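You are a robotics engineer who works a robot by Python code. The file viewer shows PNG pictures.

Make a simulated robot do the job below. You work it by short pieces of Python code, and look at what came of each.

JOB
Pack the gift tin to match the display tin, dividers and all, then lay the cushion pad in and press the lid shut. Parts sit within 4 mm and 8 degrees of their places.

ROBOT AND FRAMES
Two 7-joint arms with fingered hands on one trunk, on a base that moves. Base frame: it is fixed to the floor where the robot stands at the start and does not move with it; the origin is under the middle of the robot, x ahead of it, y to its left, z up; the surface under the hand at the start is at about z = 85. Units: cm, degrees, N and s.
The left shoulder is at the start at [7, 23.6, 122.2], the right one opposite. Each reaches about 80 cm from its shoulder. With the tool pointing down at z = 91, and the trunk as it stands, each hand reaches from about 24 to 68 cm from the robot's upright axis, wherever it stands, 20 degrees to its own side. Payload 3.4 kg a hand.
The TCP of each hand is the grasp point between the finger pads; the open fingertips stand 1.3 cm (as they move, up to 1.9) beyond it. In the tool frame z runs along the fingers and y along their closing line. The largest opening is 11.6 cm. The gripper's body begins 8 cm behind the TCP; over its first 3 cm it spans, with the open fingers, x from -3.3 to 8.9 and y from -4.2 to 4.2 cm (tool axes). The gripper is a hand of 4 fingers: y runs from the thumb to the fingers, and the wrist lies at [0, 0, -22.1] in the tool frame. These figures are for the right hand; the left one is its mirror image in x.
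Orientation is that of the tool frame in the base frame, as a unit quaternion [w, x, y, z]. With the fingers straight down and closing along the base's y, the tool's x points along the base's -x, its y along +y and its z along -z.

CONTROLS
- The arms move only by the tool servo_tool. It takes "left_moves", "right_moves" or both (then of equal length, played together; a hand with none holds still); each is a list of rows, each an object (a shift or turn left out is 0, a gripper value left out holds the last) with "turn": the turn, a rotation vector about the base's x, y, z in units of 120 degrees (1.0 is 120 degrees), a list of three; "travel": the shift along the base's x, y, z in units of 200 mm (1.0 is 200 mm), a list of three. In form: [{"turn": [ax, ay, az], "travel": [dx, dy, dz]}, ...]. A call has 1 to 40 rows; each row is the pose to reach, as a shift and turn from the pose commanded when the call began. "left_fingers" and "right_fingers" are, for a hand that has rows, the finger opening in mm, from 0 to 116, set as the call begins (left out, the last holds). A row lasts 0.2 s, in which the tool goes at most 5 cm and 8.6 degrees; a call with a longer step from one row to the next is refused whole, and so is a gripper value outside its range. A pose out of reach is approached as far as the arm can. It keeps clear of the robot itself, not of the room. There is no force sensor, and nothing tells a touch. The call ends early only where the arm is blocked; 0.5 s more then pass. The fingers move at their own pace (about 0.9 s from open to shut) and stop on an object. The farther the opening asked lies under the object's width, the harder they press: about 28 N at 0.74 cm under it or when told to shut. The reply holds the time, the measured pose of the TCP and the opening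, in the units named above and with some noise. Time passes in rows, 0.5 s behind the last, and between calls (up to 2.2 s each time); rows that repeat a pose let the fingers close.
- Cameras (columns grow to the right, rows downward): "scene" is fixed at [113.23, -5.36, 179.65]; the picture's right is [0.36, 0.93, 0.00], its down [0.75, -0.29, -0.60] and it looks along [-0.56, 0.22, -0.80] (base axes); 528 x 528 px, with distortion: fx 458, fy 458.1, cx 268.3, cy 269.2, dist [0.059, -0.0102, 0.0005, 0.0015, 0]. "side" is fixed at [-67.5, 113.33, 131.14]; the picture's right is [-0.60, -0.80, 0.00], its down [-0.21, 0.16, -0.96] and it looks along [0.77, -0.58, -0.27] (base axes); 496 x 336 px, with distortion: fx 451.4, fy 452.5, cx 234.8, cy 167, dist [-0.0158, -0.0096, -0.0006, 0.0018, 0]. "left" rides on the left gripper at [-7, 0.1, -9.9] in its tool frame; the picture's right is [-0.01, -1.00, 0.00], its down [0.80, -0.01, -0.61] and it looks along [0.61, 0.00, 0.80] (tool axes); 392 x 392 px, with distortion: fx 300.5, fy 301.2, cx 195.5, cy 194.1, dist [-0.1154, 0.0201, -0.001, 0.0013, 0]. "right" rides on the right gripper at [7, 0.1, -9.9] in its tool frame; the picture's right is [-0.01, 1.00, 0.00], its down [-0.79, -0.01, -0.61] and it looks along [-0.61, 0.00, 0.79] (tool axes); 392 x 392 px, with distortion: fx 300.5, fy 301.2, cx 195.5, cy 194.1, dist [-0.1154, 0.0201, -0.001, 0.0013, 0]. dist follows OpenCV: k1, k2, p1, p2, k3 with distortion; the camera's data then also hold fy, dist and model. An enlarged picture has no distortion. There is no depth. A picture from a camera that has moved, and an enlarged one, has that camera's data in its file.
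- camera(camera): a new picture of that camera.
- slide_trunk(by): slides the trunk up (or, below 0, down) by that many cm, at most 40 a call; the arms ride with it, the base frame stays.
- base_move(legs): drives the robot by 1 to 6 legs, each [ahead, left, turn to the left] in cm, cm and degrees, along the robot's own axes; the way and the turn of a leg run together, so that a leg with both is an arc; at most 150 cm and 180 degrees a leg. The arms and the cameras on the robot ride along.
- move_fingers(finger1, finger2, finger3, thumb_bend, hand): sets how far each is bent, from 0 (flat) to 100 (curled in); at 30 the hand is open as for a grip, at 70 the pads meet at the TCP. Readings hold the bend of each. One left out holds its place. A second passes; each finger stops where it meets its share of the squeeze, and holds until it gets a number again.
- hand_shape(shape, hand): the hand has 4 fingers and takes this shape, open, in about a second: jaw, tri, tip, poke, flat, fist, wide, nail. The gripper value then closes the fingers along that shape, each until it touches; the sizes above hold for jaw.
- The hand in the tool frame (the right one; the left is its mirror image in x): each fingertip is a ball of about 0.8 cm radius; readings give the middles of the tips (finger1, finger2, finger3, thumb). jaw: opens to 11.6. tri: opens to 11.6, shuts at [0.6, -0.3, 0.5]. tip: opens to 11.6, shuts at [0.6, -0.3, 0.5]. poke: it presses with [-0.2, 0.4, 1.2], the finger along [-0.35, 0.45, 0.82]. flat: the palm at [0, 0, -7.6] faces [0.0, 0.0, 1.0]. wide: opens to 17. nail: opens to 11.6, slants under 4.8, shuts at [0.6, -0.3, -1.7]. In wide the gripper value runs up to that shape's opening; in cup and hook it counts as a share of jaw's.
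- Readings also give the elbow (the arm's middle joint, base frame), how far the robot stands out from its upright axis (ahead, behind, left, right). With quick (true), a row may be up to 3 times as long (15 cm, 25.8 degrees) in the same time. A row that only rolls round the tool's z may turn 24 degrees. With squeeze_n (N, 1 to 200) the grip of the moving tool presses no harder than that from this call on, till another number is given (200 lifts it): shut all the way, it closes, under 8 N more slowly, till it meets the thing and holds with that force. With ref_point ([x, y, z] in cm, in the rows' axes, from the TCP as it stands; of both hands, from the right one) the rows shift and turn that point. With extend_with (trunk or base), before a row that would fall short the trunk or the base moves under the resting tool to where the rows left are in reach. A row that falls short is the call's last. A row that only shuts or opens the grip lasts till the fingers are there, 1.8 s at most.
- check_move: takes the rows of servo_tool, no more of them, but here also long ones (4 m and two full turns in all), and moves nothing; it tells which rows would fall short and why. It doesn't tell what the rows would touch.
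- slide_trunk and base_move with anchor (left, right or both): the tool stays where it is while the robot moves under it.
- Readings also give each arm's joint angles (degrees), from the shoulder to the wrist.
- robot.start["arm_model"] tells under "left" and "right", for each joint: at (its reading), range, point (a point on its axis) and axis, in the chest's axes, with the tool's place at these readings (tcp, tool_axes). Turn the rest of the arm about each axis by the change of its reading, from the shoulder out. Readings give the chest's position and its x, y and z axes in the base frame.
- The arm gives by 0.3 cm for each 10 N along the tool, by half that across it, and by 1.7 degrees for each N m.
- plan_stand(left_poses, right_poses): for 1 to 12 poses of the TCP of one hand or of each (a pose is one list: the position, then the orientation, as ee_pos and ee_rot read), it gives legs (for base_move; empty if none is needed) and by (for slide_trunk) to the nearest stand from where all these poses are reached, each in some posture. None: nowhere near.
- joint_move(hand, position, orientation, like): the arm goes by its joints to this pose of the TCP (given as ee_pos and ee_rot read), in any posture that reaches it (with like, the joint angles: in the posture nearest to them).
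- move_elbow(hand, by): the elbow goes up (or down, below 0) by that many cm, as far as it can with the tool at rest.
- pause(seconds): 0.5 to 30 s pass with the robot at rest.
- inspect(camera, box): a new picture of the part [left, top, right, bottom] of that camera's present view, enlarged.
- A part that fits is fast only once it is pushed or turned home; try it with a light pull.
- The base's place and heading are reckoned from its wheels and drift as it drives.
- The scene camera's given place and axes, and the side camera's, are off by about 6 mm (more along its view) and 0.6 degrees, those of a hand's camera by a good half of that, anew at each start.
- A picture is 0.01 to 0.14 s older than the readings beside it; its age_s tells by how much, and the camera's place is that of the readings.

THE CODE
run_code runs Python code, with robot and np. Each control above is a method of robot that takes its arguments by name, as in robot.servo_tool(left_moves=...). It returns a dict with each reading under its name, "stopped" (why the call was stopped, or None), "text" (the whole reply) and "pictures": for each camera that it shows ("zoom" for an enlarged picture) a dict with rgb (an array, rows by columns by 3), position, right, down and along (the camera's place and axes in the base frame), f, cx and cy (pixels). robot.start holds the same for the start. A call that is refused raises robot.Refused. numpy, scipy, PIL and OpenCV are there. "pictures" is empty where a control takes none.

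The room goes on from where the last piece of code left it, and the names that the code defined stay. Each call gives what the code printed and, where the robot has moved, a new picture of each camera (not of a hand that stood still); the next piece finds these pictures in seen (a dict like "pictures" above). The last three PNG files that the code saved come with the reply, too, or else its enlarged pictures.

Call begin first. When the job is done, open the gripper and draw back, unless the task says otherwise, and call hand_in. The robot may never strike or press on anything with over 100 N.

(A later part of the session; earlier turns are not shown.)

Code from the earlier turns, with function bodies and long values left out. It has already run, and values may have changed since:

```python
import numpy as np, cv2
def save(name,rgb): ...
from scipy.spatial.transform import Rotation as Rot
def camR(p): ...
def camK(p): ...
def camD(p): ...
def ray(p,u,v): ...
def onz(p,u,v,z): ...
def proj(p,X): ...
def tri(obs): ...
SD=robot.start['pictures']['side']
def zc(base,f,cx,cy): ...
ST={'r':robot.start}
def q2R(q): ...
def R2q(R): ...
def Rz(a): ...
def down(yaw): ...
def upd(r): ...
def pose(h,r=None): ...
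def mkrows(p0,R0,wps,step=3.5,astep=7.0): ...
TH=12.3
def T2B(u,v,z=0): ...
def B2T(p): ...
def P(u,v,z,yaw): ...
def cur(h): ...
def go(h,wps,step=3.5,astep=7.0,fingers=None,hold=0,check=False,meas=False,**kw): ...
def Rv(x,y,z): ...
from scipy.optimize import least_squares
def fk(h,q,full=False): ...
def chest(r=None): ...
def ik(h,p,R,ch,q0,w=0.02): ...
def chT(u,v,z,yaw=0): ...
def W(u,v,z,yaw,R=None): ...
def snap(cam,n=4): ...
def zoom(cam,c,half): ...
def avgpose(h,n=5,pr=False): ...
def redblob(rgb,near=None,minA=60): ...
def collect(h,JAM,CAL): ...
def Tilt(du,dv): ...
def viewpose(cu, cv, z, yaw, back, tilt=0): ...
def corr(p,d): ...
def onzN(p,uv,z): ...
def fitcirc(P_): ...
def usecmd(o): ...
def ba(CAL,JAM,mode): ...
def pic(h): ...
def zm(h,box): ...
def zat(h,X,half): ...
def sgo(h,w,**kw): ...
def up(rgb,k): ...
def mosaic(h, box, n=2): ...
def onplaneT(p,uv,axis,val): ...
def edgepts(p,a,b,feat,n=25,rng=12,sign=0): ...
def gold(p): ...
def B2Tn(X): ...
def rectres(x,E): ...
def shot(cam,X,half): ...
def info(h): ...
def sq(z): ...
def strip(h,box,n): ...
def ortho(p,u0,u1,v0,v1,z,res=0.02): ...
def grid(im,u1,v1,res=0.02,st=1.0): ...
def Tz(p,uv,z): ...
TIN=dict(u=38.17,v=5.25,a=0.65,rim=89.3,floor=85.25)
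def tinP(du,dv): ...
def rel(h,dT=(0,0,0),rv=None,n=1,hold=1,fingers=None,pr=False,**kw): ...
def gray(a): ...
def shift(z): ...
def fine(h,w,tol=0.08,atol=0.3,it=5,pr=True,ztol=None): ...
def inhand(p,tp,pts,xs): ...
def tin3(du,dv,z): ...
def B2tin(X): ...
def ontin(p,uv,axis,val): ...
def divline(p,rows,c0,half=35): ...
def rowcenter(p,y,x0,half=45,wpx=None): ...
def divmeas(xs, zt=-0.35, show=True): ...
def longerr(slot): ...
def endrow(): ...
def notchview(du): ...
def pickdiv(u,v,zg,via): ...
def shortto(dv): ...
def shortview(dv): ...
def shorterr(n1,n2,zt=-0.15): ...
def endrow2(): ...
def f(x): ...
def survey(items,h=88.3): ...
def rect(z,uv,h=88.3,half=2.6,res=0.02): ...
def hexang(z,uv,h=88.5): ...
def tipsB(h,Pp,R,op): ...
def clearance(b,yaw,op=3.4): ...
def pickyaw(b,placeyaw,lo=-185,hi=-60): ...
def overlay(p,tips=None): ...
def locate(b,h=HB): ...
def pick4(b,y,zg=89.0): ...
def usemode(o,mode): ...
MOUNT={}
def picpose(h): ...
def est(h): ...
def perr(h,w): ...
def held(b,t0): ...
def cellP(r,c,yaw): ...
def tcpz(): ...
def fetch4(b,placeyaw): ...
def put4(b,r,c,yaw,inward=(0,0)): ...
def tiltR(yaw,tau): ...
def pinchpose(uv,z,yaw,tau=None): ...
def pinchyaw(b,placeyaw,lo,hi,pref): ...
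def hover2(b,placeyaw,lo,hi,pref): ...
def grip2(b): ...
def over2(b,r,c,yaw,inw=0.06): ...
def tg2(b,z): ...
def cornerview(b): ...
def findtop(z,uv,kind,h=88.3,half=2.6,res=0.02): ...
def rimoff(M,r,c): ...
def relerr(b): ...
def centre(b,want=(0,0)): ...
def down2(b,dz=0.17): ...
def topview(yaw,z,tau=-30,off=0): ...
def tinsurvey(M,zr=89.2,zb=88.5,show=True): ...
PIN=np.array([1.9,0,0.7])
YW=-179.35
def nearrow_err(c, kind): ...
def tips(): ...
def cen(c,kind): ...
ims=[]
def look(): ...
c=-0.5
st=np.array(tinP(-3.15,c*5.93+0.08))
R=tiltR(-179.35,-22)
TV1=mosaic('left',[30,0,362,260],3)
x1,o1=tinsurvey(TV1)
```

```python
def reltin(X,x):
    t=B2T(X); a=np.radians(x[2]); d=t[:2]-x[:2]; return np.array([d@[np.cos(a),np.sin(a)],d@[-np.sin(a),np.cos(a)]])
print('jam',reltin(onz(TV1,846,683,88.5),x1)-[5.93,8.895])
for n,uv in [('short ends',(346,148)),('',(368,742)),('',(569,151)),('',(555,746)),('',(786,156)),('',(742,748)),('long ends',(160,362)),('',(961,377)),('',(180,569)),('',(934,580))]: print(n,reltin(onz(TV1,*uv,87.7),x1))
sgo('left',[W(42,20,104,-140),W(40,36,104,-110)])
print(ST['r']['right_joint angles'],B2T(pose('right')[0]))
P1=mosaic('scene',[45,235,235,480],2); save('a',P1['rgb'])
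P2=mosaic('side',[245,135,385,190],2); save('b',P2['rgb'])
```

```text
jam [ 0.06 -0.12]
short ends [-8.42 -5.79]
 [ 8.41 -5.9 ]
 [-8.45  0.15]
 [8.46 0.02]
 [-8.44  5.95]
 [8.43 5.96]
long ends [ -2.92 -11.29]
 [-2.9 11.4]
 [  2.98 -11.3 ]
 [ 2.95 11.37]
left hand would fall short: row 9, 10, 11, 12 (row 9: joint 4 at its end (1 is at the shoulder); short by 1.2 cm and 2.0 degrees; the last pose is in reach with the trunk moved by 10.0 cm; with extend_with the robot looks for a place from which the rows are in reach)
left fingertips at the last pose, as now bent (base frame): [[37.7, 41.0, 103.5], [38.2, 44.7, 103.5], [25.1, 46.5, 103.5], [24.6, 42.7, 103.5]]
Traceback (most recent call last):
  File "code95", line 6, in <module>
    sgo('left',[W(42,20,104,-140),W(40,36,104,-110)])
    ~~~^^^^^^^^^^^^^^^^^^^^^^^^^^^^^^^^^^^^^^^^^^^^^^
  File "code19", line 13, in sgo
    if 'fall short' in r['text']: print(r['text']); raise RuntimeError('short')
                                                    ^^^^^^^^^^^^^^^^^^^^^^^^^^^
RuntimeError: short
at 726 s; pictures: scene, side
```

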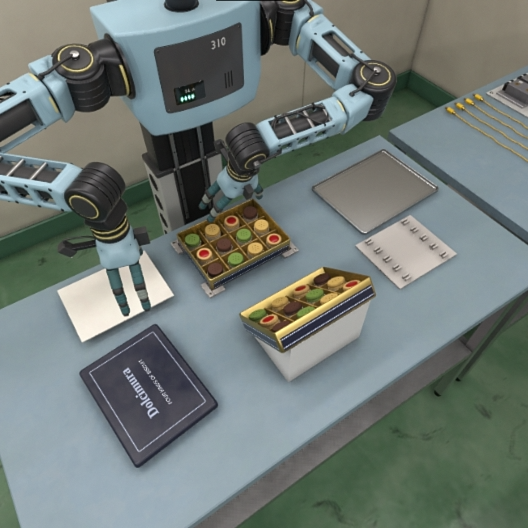

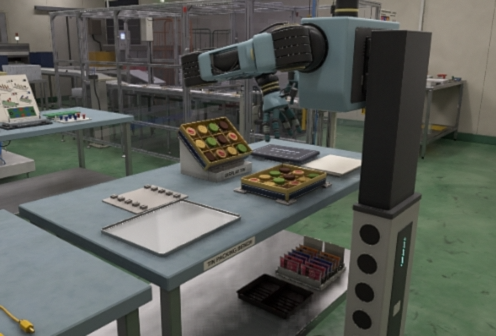

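```python
sgo('left',[W(44,20,103,-140),W(46,36,103,-110)])
print(ST['r']['right_joint angles'],B2T(pose('right')[0]))
sgo('right',[W(45,-42,109,75)])
P1=mosaic('scene',[45,235,235,480],2); save('a',P1['rgb'])
P2=mosaic('side',[245,135,385,190],2); save('b',P2['rgb'])
```

```text
left T [ 45.93  36.01 102.6 ] err [-0.08 -0.   -0.4 ] [-0.01 -0.16 -0.09] open 11.62 J [82, 82, -94, 137, 80, -82, 36]
[71.0, 79.2, -68.2, 119.9, -91.2, 94.3, 57.5] [ 52.08 -23.59 109.01]
right T [ 45.09 -42.39 108.93] err [ 0.17 -0.36 -0.07] [-0.17 -0.16 -0.22] open 11.58 J [66, 107, -70, 110, -84, 85, 19]
at 730 s; pictures: scene, right, left, side, a.png, b.png
```

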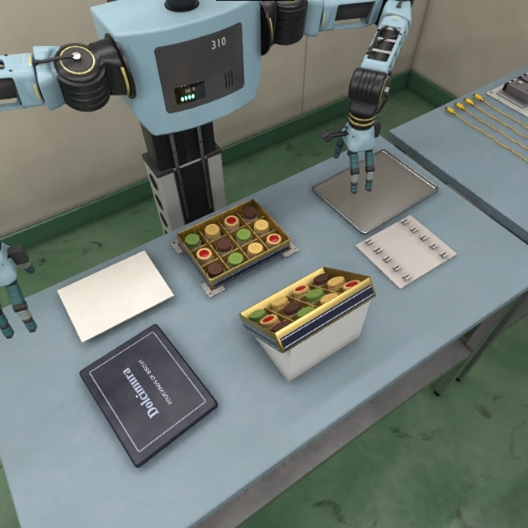

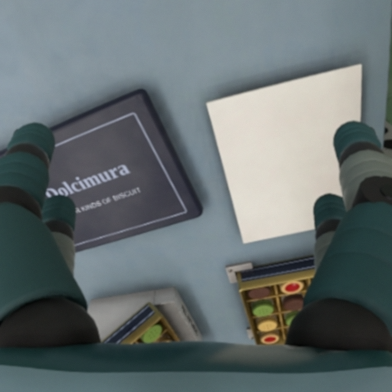

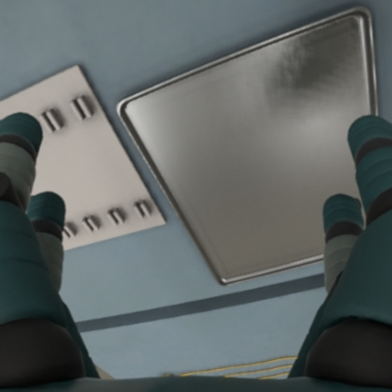

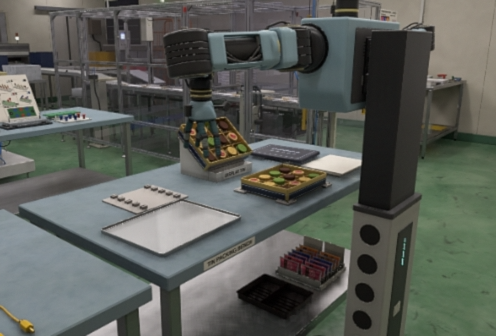

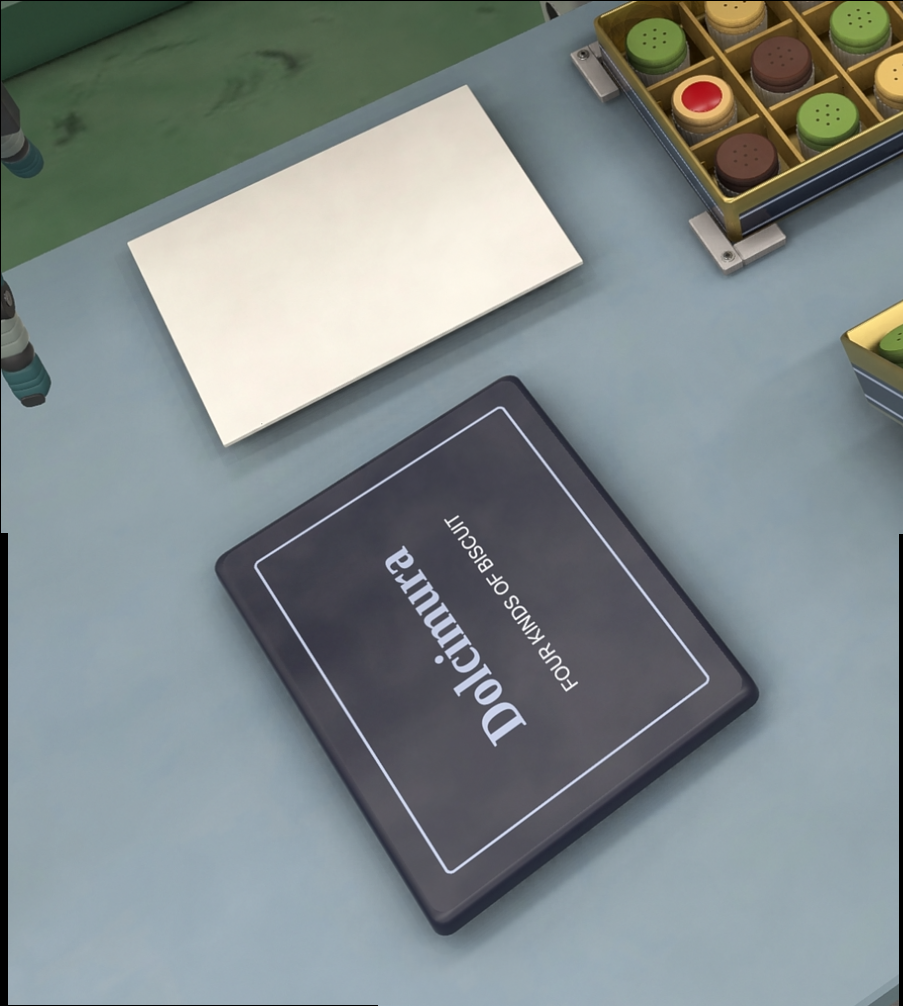

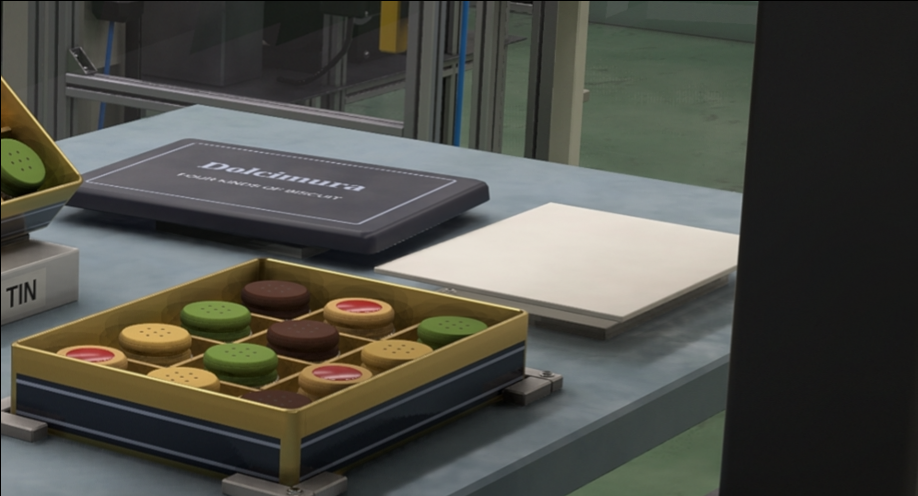

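```python
for n,a,b in [('pad far-left',(582,262),(377,268)),('pad far-right',(224,444),(552,203)),('pad near-left',(467,86),(624,316)),('lid far-left',(709,679),(82,180)),('lid far-right',(450,873),(205,143)),('lid near-right',(255,566),(459,180)),('lid near-left',(502,406),(357,222))]:
    X,e=tri([(P1,*a),(P2,*b)]); print(n,B2T(X),e)
print('pad near-right',Tz(P1,(128,242),87.2))
z=zm('side',[300,160,364,180]); save('a',up(z['rgb'],2)); ZA=z
z=zm('side',[255,145,325,172]); save('b',up(z['rgb'],2)); ZB=z
```

```text
pad far-left [ 44.79 -15.5   87.26] [0.0, 0.0]
pad far-right [ 45.1  -37.99  87.29] [0.09, 0.09]
pad near-left [ 28.05 -15.69  87.29] [0.0, 0.0]
lid far-left [ 72.53 -21.42  87.57] [0.23, 0.23]
lid far-right [ 73.79 -36.95  87.34] [0.22, 0.22]
lid near-right [ 53.2  -39.17  87.38] [0.02, 0.02]
lid near-left [ 51.58 -23.77  87.54] [0.05, 0.05]
pad near-right [ 28.13 -38.23  87.2 ]
at 730 s; pictures: a.png, b.png
```

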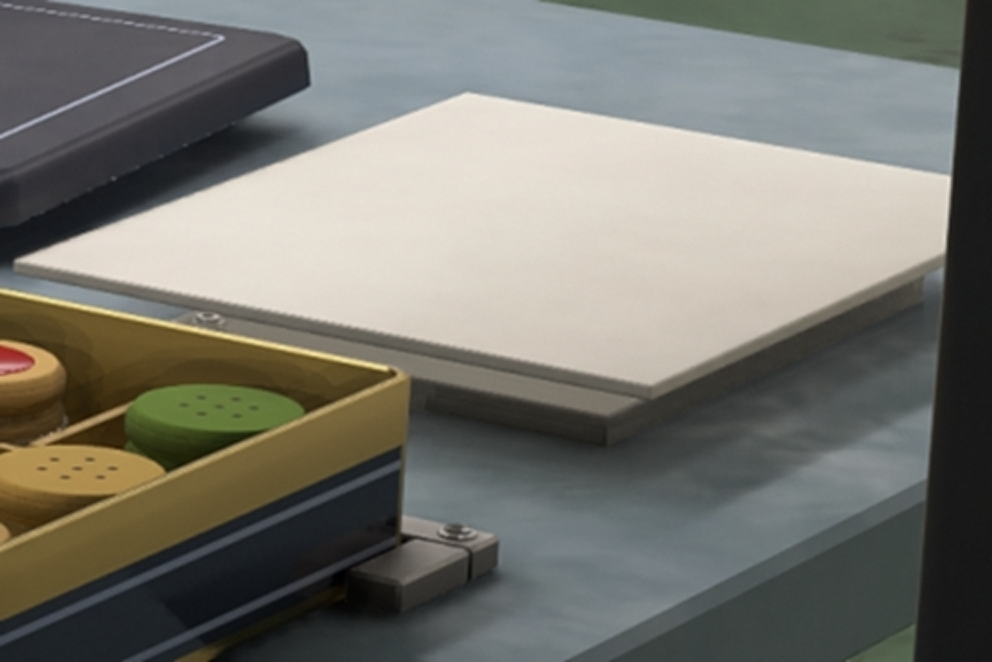

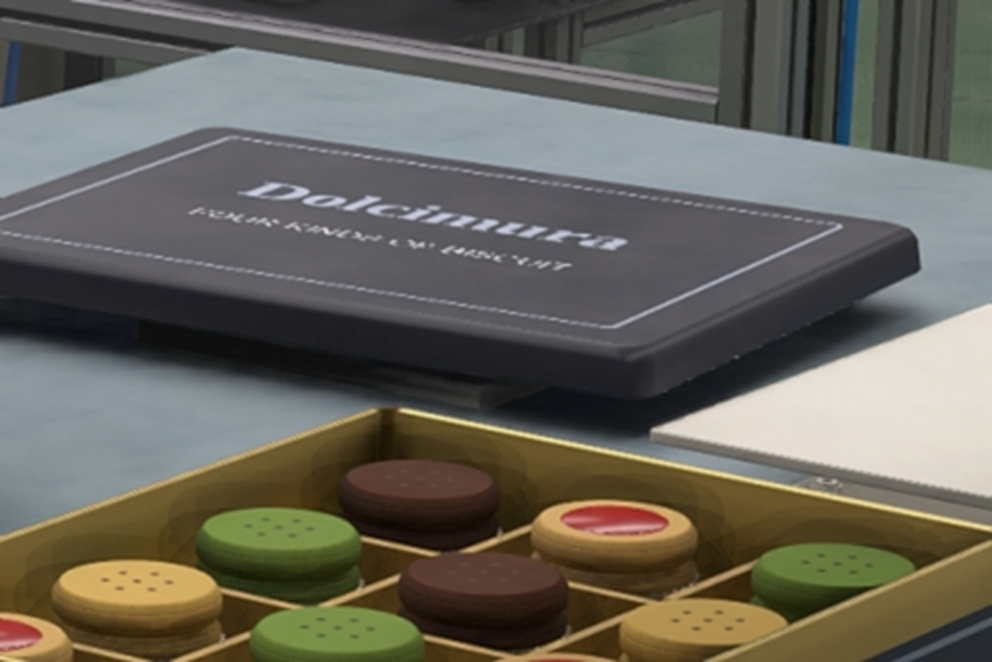

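```python
sgo('left',[W(50,40,97,-49)],hold=1)
X=pose('left')[0]+[0,0,4]; ims=[]
def prof(): 
    z=robot.inspect(camera='side',box=[int(v) for v in np.r_[proj(SD,X)[0]-[50,33],proj(SD,X)[0]+[50,33]]])['pictures']['zoom']; ims.append(z['rgb']); info('left')
upd(robot.hand_shape(shape='wide',hand='left')); upd(robot.pause(seconds=1)); prof()
rel('left',fingers=150,hold=4,squeeze_n=200); prof()
for bnd in (15,8,0):
    upd(robot.move_fingers(finger1=bnd,finger2=bnd,finger3=bnd,thumb_bend=bnd,hand='left')); upd(robot.pause(seconds=0.5)); prof()
upd(robot.hand_shape(shape='flat',hand='left')); upd(robot.pause(seconds=1)); prof()
save('a',np.vstack([np.hstack(ims[:3]),np.hstack(ims[3:])]))
upd(robot.hand_shape(shape='jaw',hand='left'));
```

```text
left T [50.14 40.13 96.82] err [ 0.11  0.16 -0.18] [-0.18  0.18  0.12] open 11.62 J [81, 79, -101, 122, 77, -74, 87]
wide 17.01 [0.0, 0.0, 0.0, 0.0] [[-1.93, 9.45, -1.29], [1.92, 9.34, -1.42], [1.85, -9.37, -1.32], [-1.93, -9.38, -1.39]]
wide 15.17 [11.0, 11.0, 11.0, 28.0] [[-1.94, 8.25, -0.62], [1.91, 8.33, -0.58], [1.9, -8.29, -0.61], [-1.87, -8.29, -0.54]]
fingers 14.37 [15.0, 16.0, 15.0, 12.0] [[-1.95, 7.88, -0.15], [1.91, 7.92, -0.12], [1.92, -7.85, -0.17], [-1.88, -7.91, -0.21]]
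fingers 15.56 [9.0, 8.0, 8.0, 4.0] [[-1.89, 8.46, -0.59], [1.96, 8.65, -0.58], [1.89, -8.66, -0.64], [-1.96, -8.46, -0.6]]
fingers 16.97 [0.0, 1.0, 1.0, 0.0] [[-1.89, 9.34, -1.21], [1.84, 9.12, -1.1], [1.92, -9.02, -1.15], [-1.88, -9.12, -1.1]]
flat 0.04 [50.0, 64.0, 64.0, 0.0] [[-1.85, 3.26, 1.47], [1.9, 1.05, 1.33], [1.88, -1.13, 1.29], [-1.89, 2.09, 0.23]]
at 743 s; pictures: scene, left, side, a.png
```

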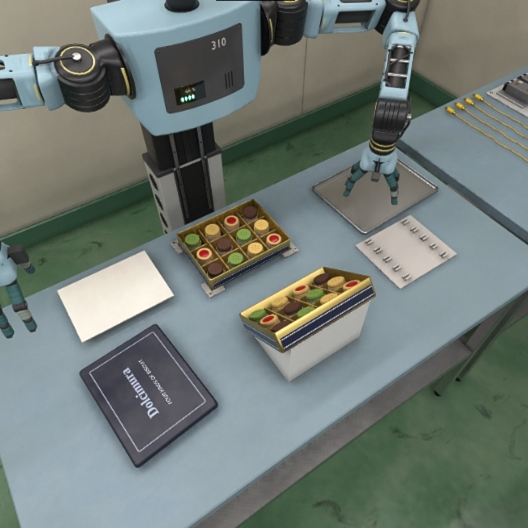

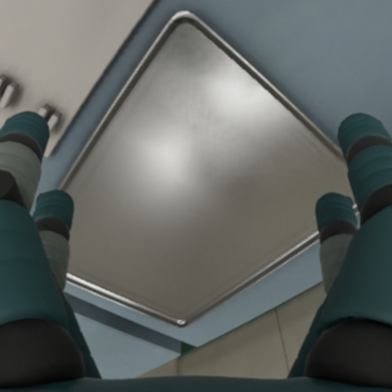

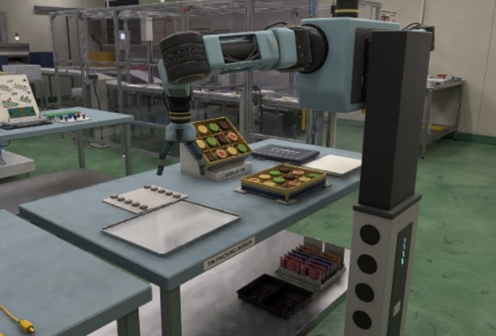

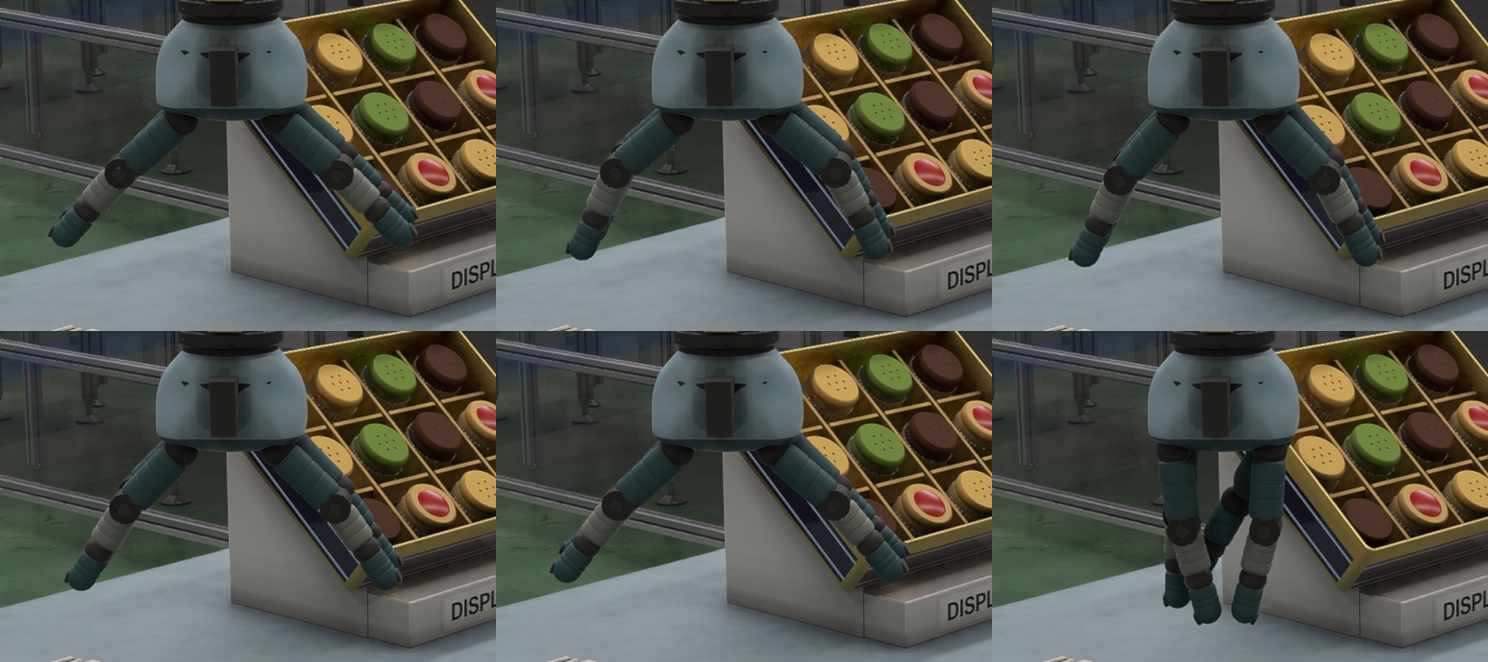

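```python
LEAN=22; OP=5.0; TZ=0.7
def sidepose(h,c,ang,half,z,lean=None):
    # outer finger pair (tool -y) on the side of a plate; ang = bench angle of the line from the right hand to the left hand, less 90
    lean=LEAN if lean is None else lean
    sgn=1 if h=='left' else -1; n=np.array([-np.sin(np.radians(ang)),np.cos(np.radians(ang))])*sgn
    R=down(TH+ang+(-180 if h=='left' else 0))*Rot.from_euler('x',-lean,degrees=True)
    tip=T2B(*(np.array(c)+n*half),z); return (tip-R.apply([0,-(OP/2+0.8),TZ]),R)
for h in ('left','right'):
    p,R=sidepose(h,(36.5,-26.8),0,12.05,87.15); print(h,B2T(p),'wrist',B2T(p+R.apply([0,0,-22.1])),'inner tips',B2T(p+R.apply([0,3.3,.7])),'cam',B2T(p+R.apply([-7 if h=='left' else 7,0,-9.9])))
def tryik(st,items):
    print('stand',st)
    for n,c,ang,half,z in items:
        s=''
        for h in ('left','right'):
            q0=np.array([65,45,-90,110,70,-70,ang+10.]) if h=='left' else np.array([65,45,-90,110,-70,70,130-ang])
            q,e,mg=ik(h,*sidepose(h,c,ang,half,z),chT(*st),q0); _,_,pp=fk(h,q,True); ch=chT(*st)
            s+=' %s e%.1f m%d/j%d el%s'%(np.round(q).astype(int).tolist(),e,mg.min(),mg.argmin()+1,np.round(B2T(ch[0]+ch[1]@pp[3])).astype(int).tolist())
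        print(' ',n,s)
```

```text
left [ 36.5  -17.55  89.04] wrist [ 36.5   -9.27 109.53] inner tips [ 36.5  -20.87  89.62] cam [ 29.5  -13.84  98.21]
right [ 36.5  -36.05  89.04] wrist [ 36.5  -44.33 109.53] inner tips [ 36.5  -32.73  89.62] cam [ 29.5  -39.76  98.21]
at 743 s; pictures: none, as the robot has not moved
```

```python
pad=[('pick',(36.5,-26.8),0,12.05,87.15),('up',(36.5,-26.8),0,12.05,93),('place',(38,5.3),0.6,12.05,90.2),('up',(38,5.3),0.6,12.05,94)]
tryik((4,-11,130,0),pad)
lidA=[('pick',(62.8,-30.3),5.5,10.2,86.8),('up',(62.8,-30.3),5.5,10.2,93),('in',(50,-28),5.5,10.2,93)]
tryik((20,-30,130,0),lidA)
lidB=[('a',(38,5.3),5,10.2,94),('b',(38,5.3),45,10.2,94),('c',(38,5.3),90.6,10.2,94),('d',(38,5.3),90.6,10.2,88.8)]
tryik((2,5,130,0),lidB); tryik((6,-8,130,20),lidB)
for px,row in [(368,100),(352,250),(350,320)]:
    o,d=ray(pic('side'),px,row); o=B2T(o);d=B2T(d); print([ (o+d*(vv-o[1])/d[1]).round(1) for vv in (15,17,19)])
```

```text
stand (4, -11, 130, 0)
  pick  [57, 23, -95, 106, 57, -60, -3] e0.0 m38/j4 el[33, 20, 115] [36, 80, -73, 119, -97, 49, 123] e0.0 m24/j4 el[16, -61, 124]
  up  [63, 24, -93, 113, 62, -65, 0] e0.0 m31/j4 el[34, 21, 118] [45, 86, -74, 127, -91, 55, 125] e0.0 m17/j4 el[15, -62, 127]
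  place  [59, 82, -92, 120, 89, -51, -58] e0.0 m23/j4 el[16, 39, 127] [26, 13, -59, 106, -140, 87, 155] e0.0 m16/j7 el[24, -39, 106]
  up  [46, 86, -72, 124, 91, -57, -57] e0.0 m19/j4 el[15, 39, 127] [29, 12, -57, 110, -138, 92, 158] e0.0 m14/j7 el[25, -38, 107]
stand (20, -30, 130, 0)
  pick  [51, 42, -80, 101, 69, -59, -29] e0.0 m42/j4 el[44, 10, 116] [47, 38, -73, 94, -107, 66, 133] e0.0 m38/j7 el[44, -68, 115]
  up  [68, 46, -91, 109, 78, -59, -23] e0.0 m35/j4 el[46, 11, 122] [55, 41, -73, 101, -102, 71, 138] e0.0 m33/j7 el[46, -70, 118]
  in  [46, 61, -80, 136, 59, -63, -11] e0.0 m7/j4 el[38, 16, 120] [20, 39, -50, 128, -126, 87, 149] e0.0 m15/j4 el[36, -69, 109]
stand (2, 5, 130, 0)
  a  [55, 53, -81, 125, 68, -65, -16] e0.0 m19/j4 el[24, 49, 120] [35, 43, -56, 118, -115, 81, 146] e0.0 m25/j4 el[22, -35, 113]
  b  [54, 48, -91, 139, 37, -75, 48] e0.0 m4/j4 el[25, 47, 118] [74, 31, -93, 91, -82, 74, 101] e0.0 m41/j6 el[33, -31, 123]
  c  [80, 12, -113, 129, 48, -89, 124] e0.0 m15/j4 el[35, 31, 124] [81, 3, -103, 60, -73, 86, 54] e0.0 m26/j2 el[36, -18, 125]
  d  [64, 15, -112, 122, 34, -91, 116] e0.0 m21/j4 el[33, 33, 117] [72, 0, -100, 52, -80, 85, 50] e0.0 m23/j2 el[35, -16, 121]
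stand (6, -8, 130, 20)
  a  [60, 51, -83, 116, 81, -67, -43] e0.0 m27/j4 el[14, 40, 121] [6, 27, -36, 131, -143, 96, 158] e0.0 m12/j4 el[29, -37, 105]
  b  [50, 58, -82, 138, 50, -66, 15] e0.0 m6/j4 el[9, 41, 119] [66, 41, -87, 108, -94, 69, 129] e0.0 m36/j4 el[45, -36, 121]
  c  [68, 32, -109, 140, 33, -88, 95] e0.0 m3/j4 el[21, 35, 120] [79, 15, -99, 76, -76, 80, 77] e0.0 m35/j6 el[47, -23, 124]
  d  [47, 35, -100, 133, 19, -87, 82] e0.0 m10/j4 el[16, 35, 113] [71, 13, -97, 69, -82, 78, 73] e0.0 m35/j2 el[46, -22, 121]
[array([  6.8,  15. , 117.3]), array([  5.9,  17. , 117.6]), array([  5. ,  19. , 117.8])]
[array([ 8. , 15. , 75.4]), array([ 7.1, 17. , 76.4]), array([ 6.1, 19. , 77.5])]
[array([ 6.9, 15. , 53.5]), array([ 6. , 17. , 54.9]), array([ 5.1, 19. , 56.3])]
at 743 s; pictures: none, as the robot has not moved
```

```python
sgo('left',[W(46,40,105,-130)])
sgo('right',[W(45,-22,107,30)])
r=upd(robot.base_move(legs=[[-8.4,-20.8,0]])); print(r['text']); CMD={'left':None,'right':None}
print(B2T(pose('left')[0]),B2T(pose('right')[0]),B2T(chest()[0]))
```

```text
left T [ 46.19  40.07 105.01] err [0.17 0.11 0.01] [-0.1  -0.06 -0.14] open 11.52 J [85, 89, -91, 135, 86, -86, 6]
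right T [ 45.02 -22.35 107.12] err [ 0.1  -0.34  0.12] [-0.17 -0.19  0.15] open 11.58 J [64, 92, -65, 137, -91, 88, 105]
t: 750.8
left_ee_pos: [32.6, 27.22, 105.04]
left_ee_rot: [0.001, 0.855, 0.518, 0.0]
left_opening: 11.52
left_shape: jaw
left_bend: [30.0, 30.0, 30.0, 30.0]
left_fingertips: [[-1.98, 6.62, 0.52], [1.96, 6.6, 0.55], [1.89, -6.55, 0.4], [-1.9, -6.67, 0.45]]
left_joint angles: [85.2, 89.2, -90.9, 135.3, 85.9, -86.0, 6.6]
left_elbow: [5.9, 41.94, 129.25]
right_ee_pos: [44.92, -33.78, 107.14]
right_ee_rot: [0.001, -0.36, 0.933, -0.002]
right_opening: 11.58
right_shape: jaw
right_bend: [30.0, 30.0, 30.0, 30.0]
right_fingertips: [[1.88, 6.64, 0.5], [-1.89, 6.64, 0.53], [-1.9, -6.66, 0.45], [1.96, -6.59, 0.45]]
right_joint angles: [63.9, 91.6, -65.4, 137.1, -90.8, 88.5, 105.4]
right_elbow: [25.99, -57.72, 130.32]
trunk travel left (down, up): [-80.5, 13.5]
robot x, y, heading: [6.35, -10.3, 11.9]
stands out: [41.0, 26.3, 57.5, 57.5]
chest position: [6.66, -9.93, 129.9]
chest axes: [[0.9779, 0.209, -0.0018], [-0.209, 0.9779, -0.0006], [0.0016, 0.0009, 1.0]]
[ 37.65  19.65 105.04] [ 36.69 -42.57 107.14] [  4.39 -11.12 129.9 ]
at 751 s; pictures: scene, right, left, side
```

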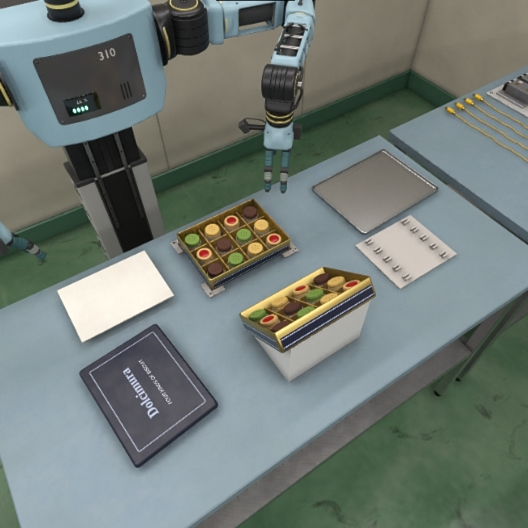

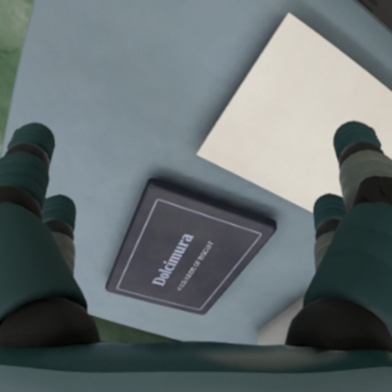

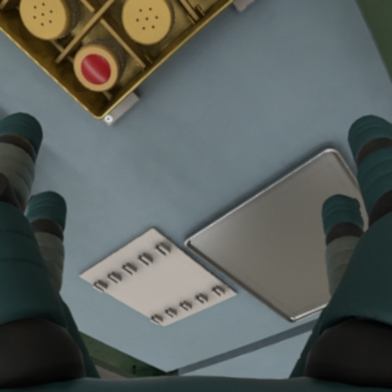

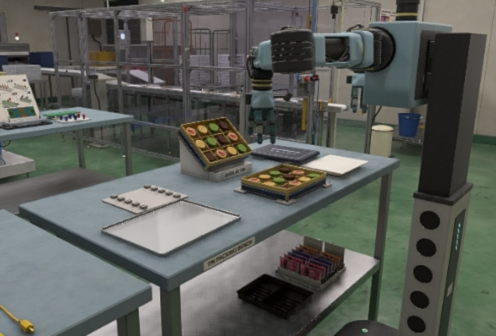

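```python
def rimfit(M,zr=89.2,x0=None):
    g=gold(M); E=[]
    for side,a0,a1 in [('u+',(9.1,-8),(9.1,8)),('u-',(-9.1,-10),(-9.1,10)),('v+',(-8,12),(0,12)),('v-',(-8,-12),(0,-12))]:
        a,bb=proj(M,[tin3(*a0,zr),tin3(*a1,zr)]); E.append((M,side,edgepts(M,a,bb,g,n=21,rng=45)))
    s=least_squares(lambda x:rectres(np.r_[x,zr],E),[TIN['u'],TIN['v'],TIN['a'],18.2,23.9],loss='soft_l1',f_scale=0.02); print('tin',s.x,'res',np.median(abs(s.fun)).round(3)); return s.x
R=tiltR(-179.35,-22); xs=[]
sgo('left',[(tin3(-2,0,115)-R.apply([-7,0,-9.9]),R)],hold=3)
for i in range(3):
    if i: rel('left',(0.3*(-1)**i,0.3,0),hold=2)
    M=mosaic('left',[30,0,362,260],2); xs.append(rimfit(M))
save('a',M['rgb']); print(np.mean(xs,0),'before',x1)
sgo('left',[(T2B(33,-22,113)-R.apply([-7,0,-9.9]),R)],hold=3,check=False) if False else None
sgo('right',[W(40,-52,107,30)])
sgo('left',[(T2B(33,-24,113)-R.apply([-7,0,-9.9]),R)],hold=3)
PL=mosaic('left',[0,0,392,260],3); save('b',PL['rgb'])
```

```text
left T [ 38.94   5.05 103.31] err [ 0.03 -0.21  0.11] [-0.08  0.05 -0.06] open 11.52 J [82, 49, -92, 112, 102, -94, -26]
tin [38.08  5.52  0.67 18.31 24.1 ] res 0.005
tin [37.99  5.43  0.74 18.28 24.06] res 0.004
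tin [38.01  5.49  0.55 18.32 24.1 ] res 0.004
[38.03  5.48  0.65 18.31 24.09] before [38.03  5.44  0.64 18.28 24.07]
right T [ 40.2  -52.13 107.17] err [ 0.22 -0.08  0.17] [-0.11 -0.04 -0.1 ] open 11.58 J [62, 96, -65, 121, -89, 87, 86]
left T [ 35.81 -24.46 101.15] err [ 0.13 -0.47 -0.05] [ 0.16 -0.06 -0.12] open 11.52 J [78, -8, -93, 74, 101, -89, -8]
at 759 s; pictures: scene, right, left, side, a.png, b.png
```

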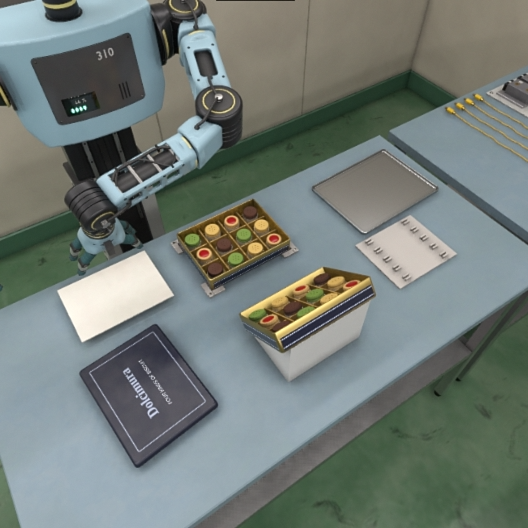

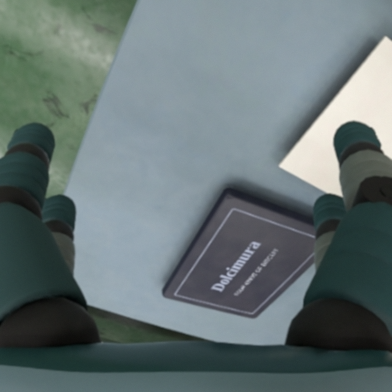

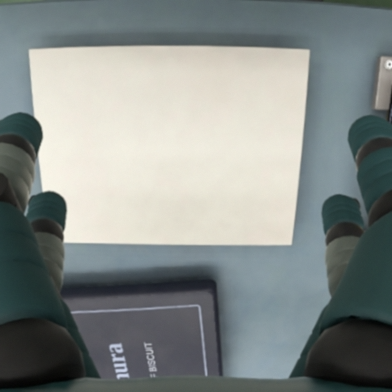

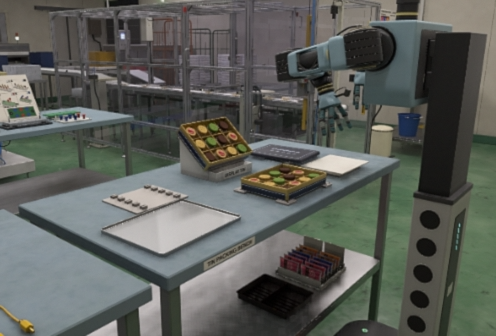

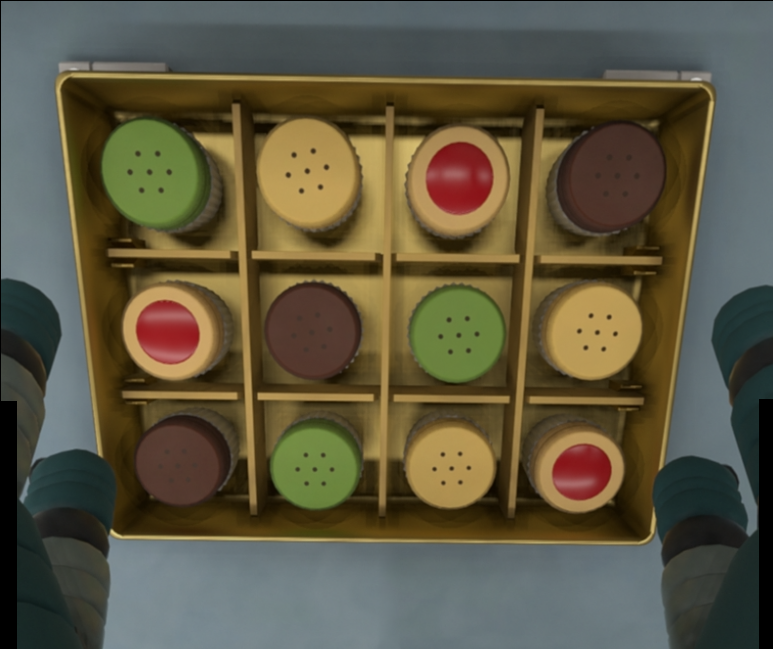

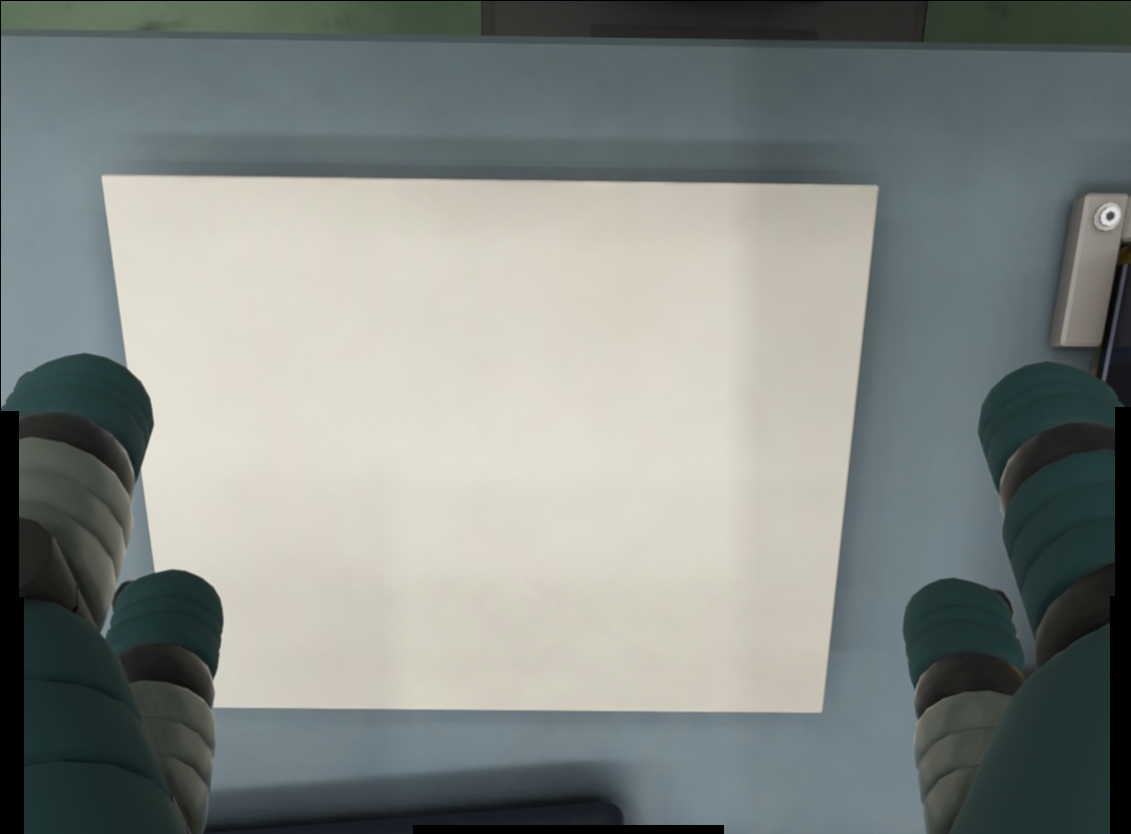

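```python
for uv in [(102,175),(878,185),(822,712)]: print(Tz(PL,uv,87.28))
print([B2T(tri([(PL,*a),(P2,*b_)])[0]) for a,b_ in [((878,185),(624,316)),((822,712),(377,268))]])
TIPO=np.array([0,-(OP/2+0.8),TZ])
def tipT(h):
    p,R=est(h) if h in MOUNT else pose(h); return B2T(p+R.apply(TIPO))
def tippose(h,uvz,ang=0):
    return sidepose(h,uvz[:2],ang,0,uvz[2])
def touchz(h,uv,z0=86.9):
    fine(h,tippose(h,(*uv,z0)),tol=0.3,ztol=0.2,pr=False); D=[]
    for i in range(14):
        rel(h,(0,0,-0.12),hold=1); p,R=cur(h); zc_=(p+R.apply(TIPO))[2]; p,R=pose(h); zm_=(p+R.apply(TIPO))[2]; D.append((zc_,zm_,tipT(h)[2]))
        d=np.array(D); 
        if i>=3 and (d[-1,1]-d[-1,0])-np.median(d[:3,1]-d[:3,0])>0.28: break
    print(h,d.T); rel(h,(0,0,2.5),n=2); return d
sgo('left',[tippose('left',(44,-10,100))],fingers=50,squeeze_n=200)
sgo('left',[tippose('left',(50.5,-11,92)),tippose('left',(50.5,-11,86.9))],hold=1)
dl=touchz('left',(50.5,-11),86.6)
```

```text
[ 28.09 -37.84  87.28]
[ 27.82 -15.36  87.28]
[ 44.53 -15.14  87.28]
[array([ 27.87, -15.39,  87.39]), array([ 44.53, -15.15,  87.35])]
left T [ 44.14 -12.94 102.16] err [ 0.16 -0.11  0.27] [ 0.19  0.07 -0.02] open 4.34 J [78, 33, -91, 111, 82, -65, -12]
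left T [ 50.44 -14.    88.65] err [-0.02 -0.21 -0.14] [ 0.17  0.18 -0.05] open 4.94 J [66, 21, -96, 81, 81, -54, -30]
left [[86.78 86.66 86.54 86.42 86.3  86.18 86.06 85.94 85.82 85.7  85.58 85.46 85.34]
 [86.72 86.59 86.58 86.35 86.3  86.29 86.12 86.02 85.93 85.71 85.71 85.67 85.61]
 [86.55 86.47 86.45 86.33 86.2  86.17 86.01 85.93 85.72 85.63 85.62 85.59 85.47]]
at 770 s; pictures: scene, left, side
```

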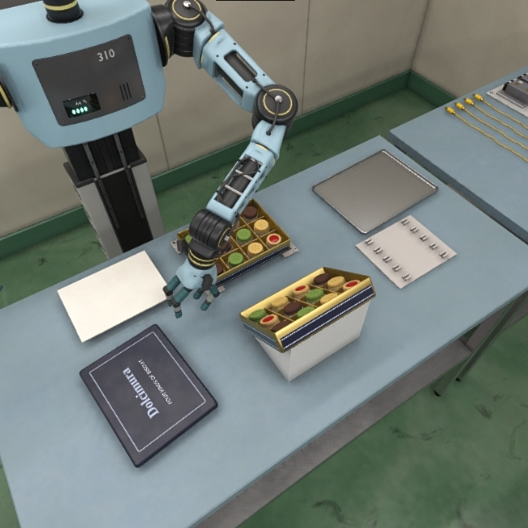

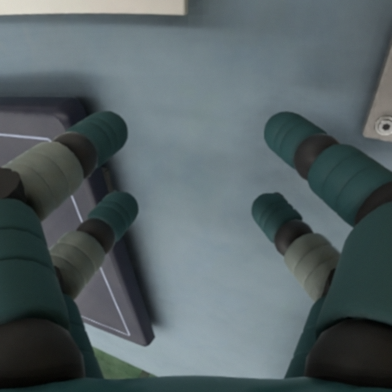

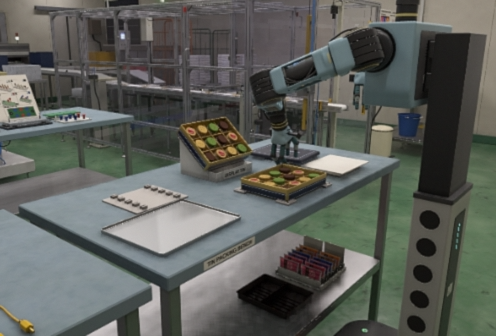

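```python
rel('left',(0,0,4),n=2)
sgo('left',[tippose('left',(36.3,-13.3,92))])
sgo('right',[tippose('right',(38,-48,98))],fingers=50,squeeze_n=200)
sgo('right',[tippose('right',(36.3,-47,90)),tippose('right',(36.3,-47,86.9))],hold=1)
dr=touchz('right',(36.3,-47),86.7)
```

```text
left T [ 36.19 -16.12  93.87] err [-0.11 -0.05 -0.02] [0.29 0.12 0.2 ] open 4.97 J [69, 27, -100, 116, 63, -60, 4]
right T [ 38.1  -45.18  99.87] err [ 0.09  0.04 -0.02] [-0.18 -0.16 -0.16] open 4.64 J [54, 98, -74, 120, -74, 63, 105]
right T [ 36.36 -44.37  88.86] err [ 0.1  -0.16  0.07] [-0.08 -0.05 -0.03] open 5.02 J [43, 89, -82, 113, -82, 47, 103]
right [[86.55 86.43 86.31 86.19 86.07 85.95 85.83 85.71 85.59 85.47 85.35 85.23 85.11 84.99]
 [86.59 86.59 86.49 86.24 86.15 86.07 86.07 85.87 85.79 85.8  85.56 85.57 85.55 85.58]
 [86.59 86.59 86.49 86.24 86.15 86.07 86.07 85.87 85.79 85.8  85.56 85.57 85.55 85.58]]
at 787 s; pictures: scene, right, left, side
```

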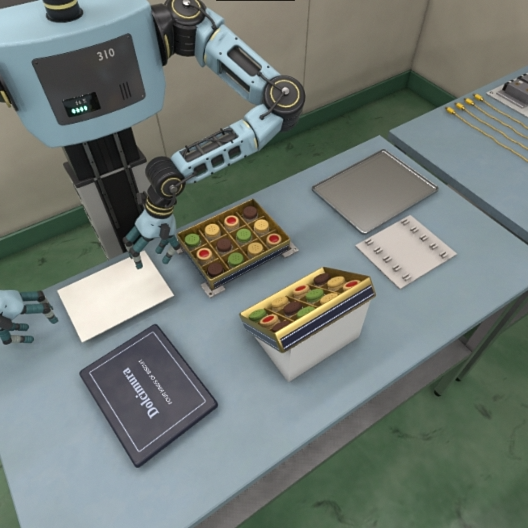

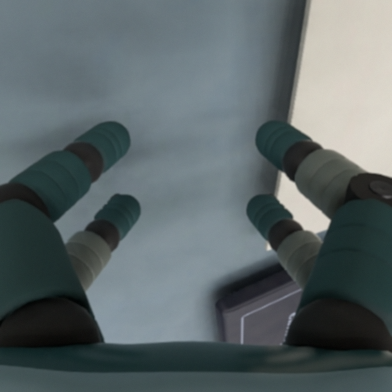

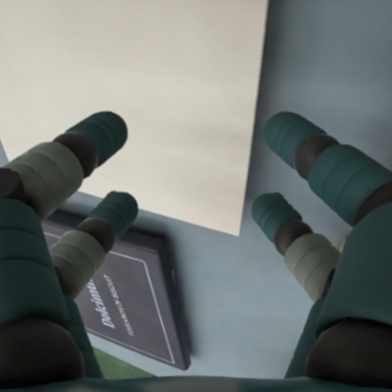

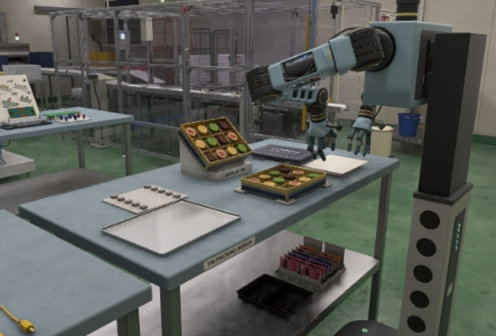

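```python
PAD=dict(c=np.array([36.31,-26.5]),a=0.7,h=11.24)
ZP=87.08
for h in ('right','left'):
    sgo(h,[sidepose(h,PAD['c'],PAD['a'],12.65,90.5),sidepose(h,PAD['c'],PAD['a'],12.65,88.2)],step=2.5)
    fine(h,sidepose(h,PAD['c'],PAD['a'],12.6,88.2),tol=0.15,ztol=0.3,pr=False)
    rel(h,(0,0,ZP-88.2),n=2); fine(h,sidepose(h,PAD['c'],PAD['a'],12.55,ZP),tol=0.1,ztol=0.06,it=6); print(tipT(h)); info(h)
def padviews():
    a=zat('side',T2B(36.2,-14.6,87.5),16); b_=zat('side',T2B(36.4,-38.4,87.5),16); save('a',np.hstack([a['rgb'],b_['rgb']]))
    c=zat('scene',T2B(36.2,-14.6,87.5),22); d=zat('scene',T2B(36.4,-38.4,87.5),22); save('b',np.hstack([d['rgb'],c['rgb']])); return a,b_,c,d
pv=padviews()
```

```text
right T [ 36.6  -36.32  90.45] err [0.16 0.07 0.36] [-0.19  0.    0.1 ] open 5.04 J [43, 82, -79, 122, -96, 50, 124]
fine 3 [ 0.03 -0.01 -0.04] [-0.29  0.15  0.24]
[ 36.5  -39.07  87.06]
jaw 5.04 [53.0, 53.0, 53.0, 52.0] [[1.93, 3.28, 0.35], [-1.93, 3.33, 0.42], [-1.86, -3.35, 0.53], [1.78, -3.21, 0.56]]
left T [ 36.1  -16.6   90.28] err [-0.1   0.03  0.19] [ 0.11 -0.22 -0.33] open 4.97 J [65, 25, -102, 111, 58, -56, 3]
fine 2 [ 0.03 -0.01 -0.03] [ 0.18 -0.05 -0.19]
[ 36.19 -13.95  87.06]
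jaw 4.97 [53.0, 53.0, 53.0, 53.0] [[-1.85, 3.3, 0.48], [1.85, 3.43, 0.5], [1.9, -3.29, 0.49], [-1.93, -3.24, 0.42]]
at 796 s; pictures: scene, right, left, side, a.png, b.png
```

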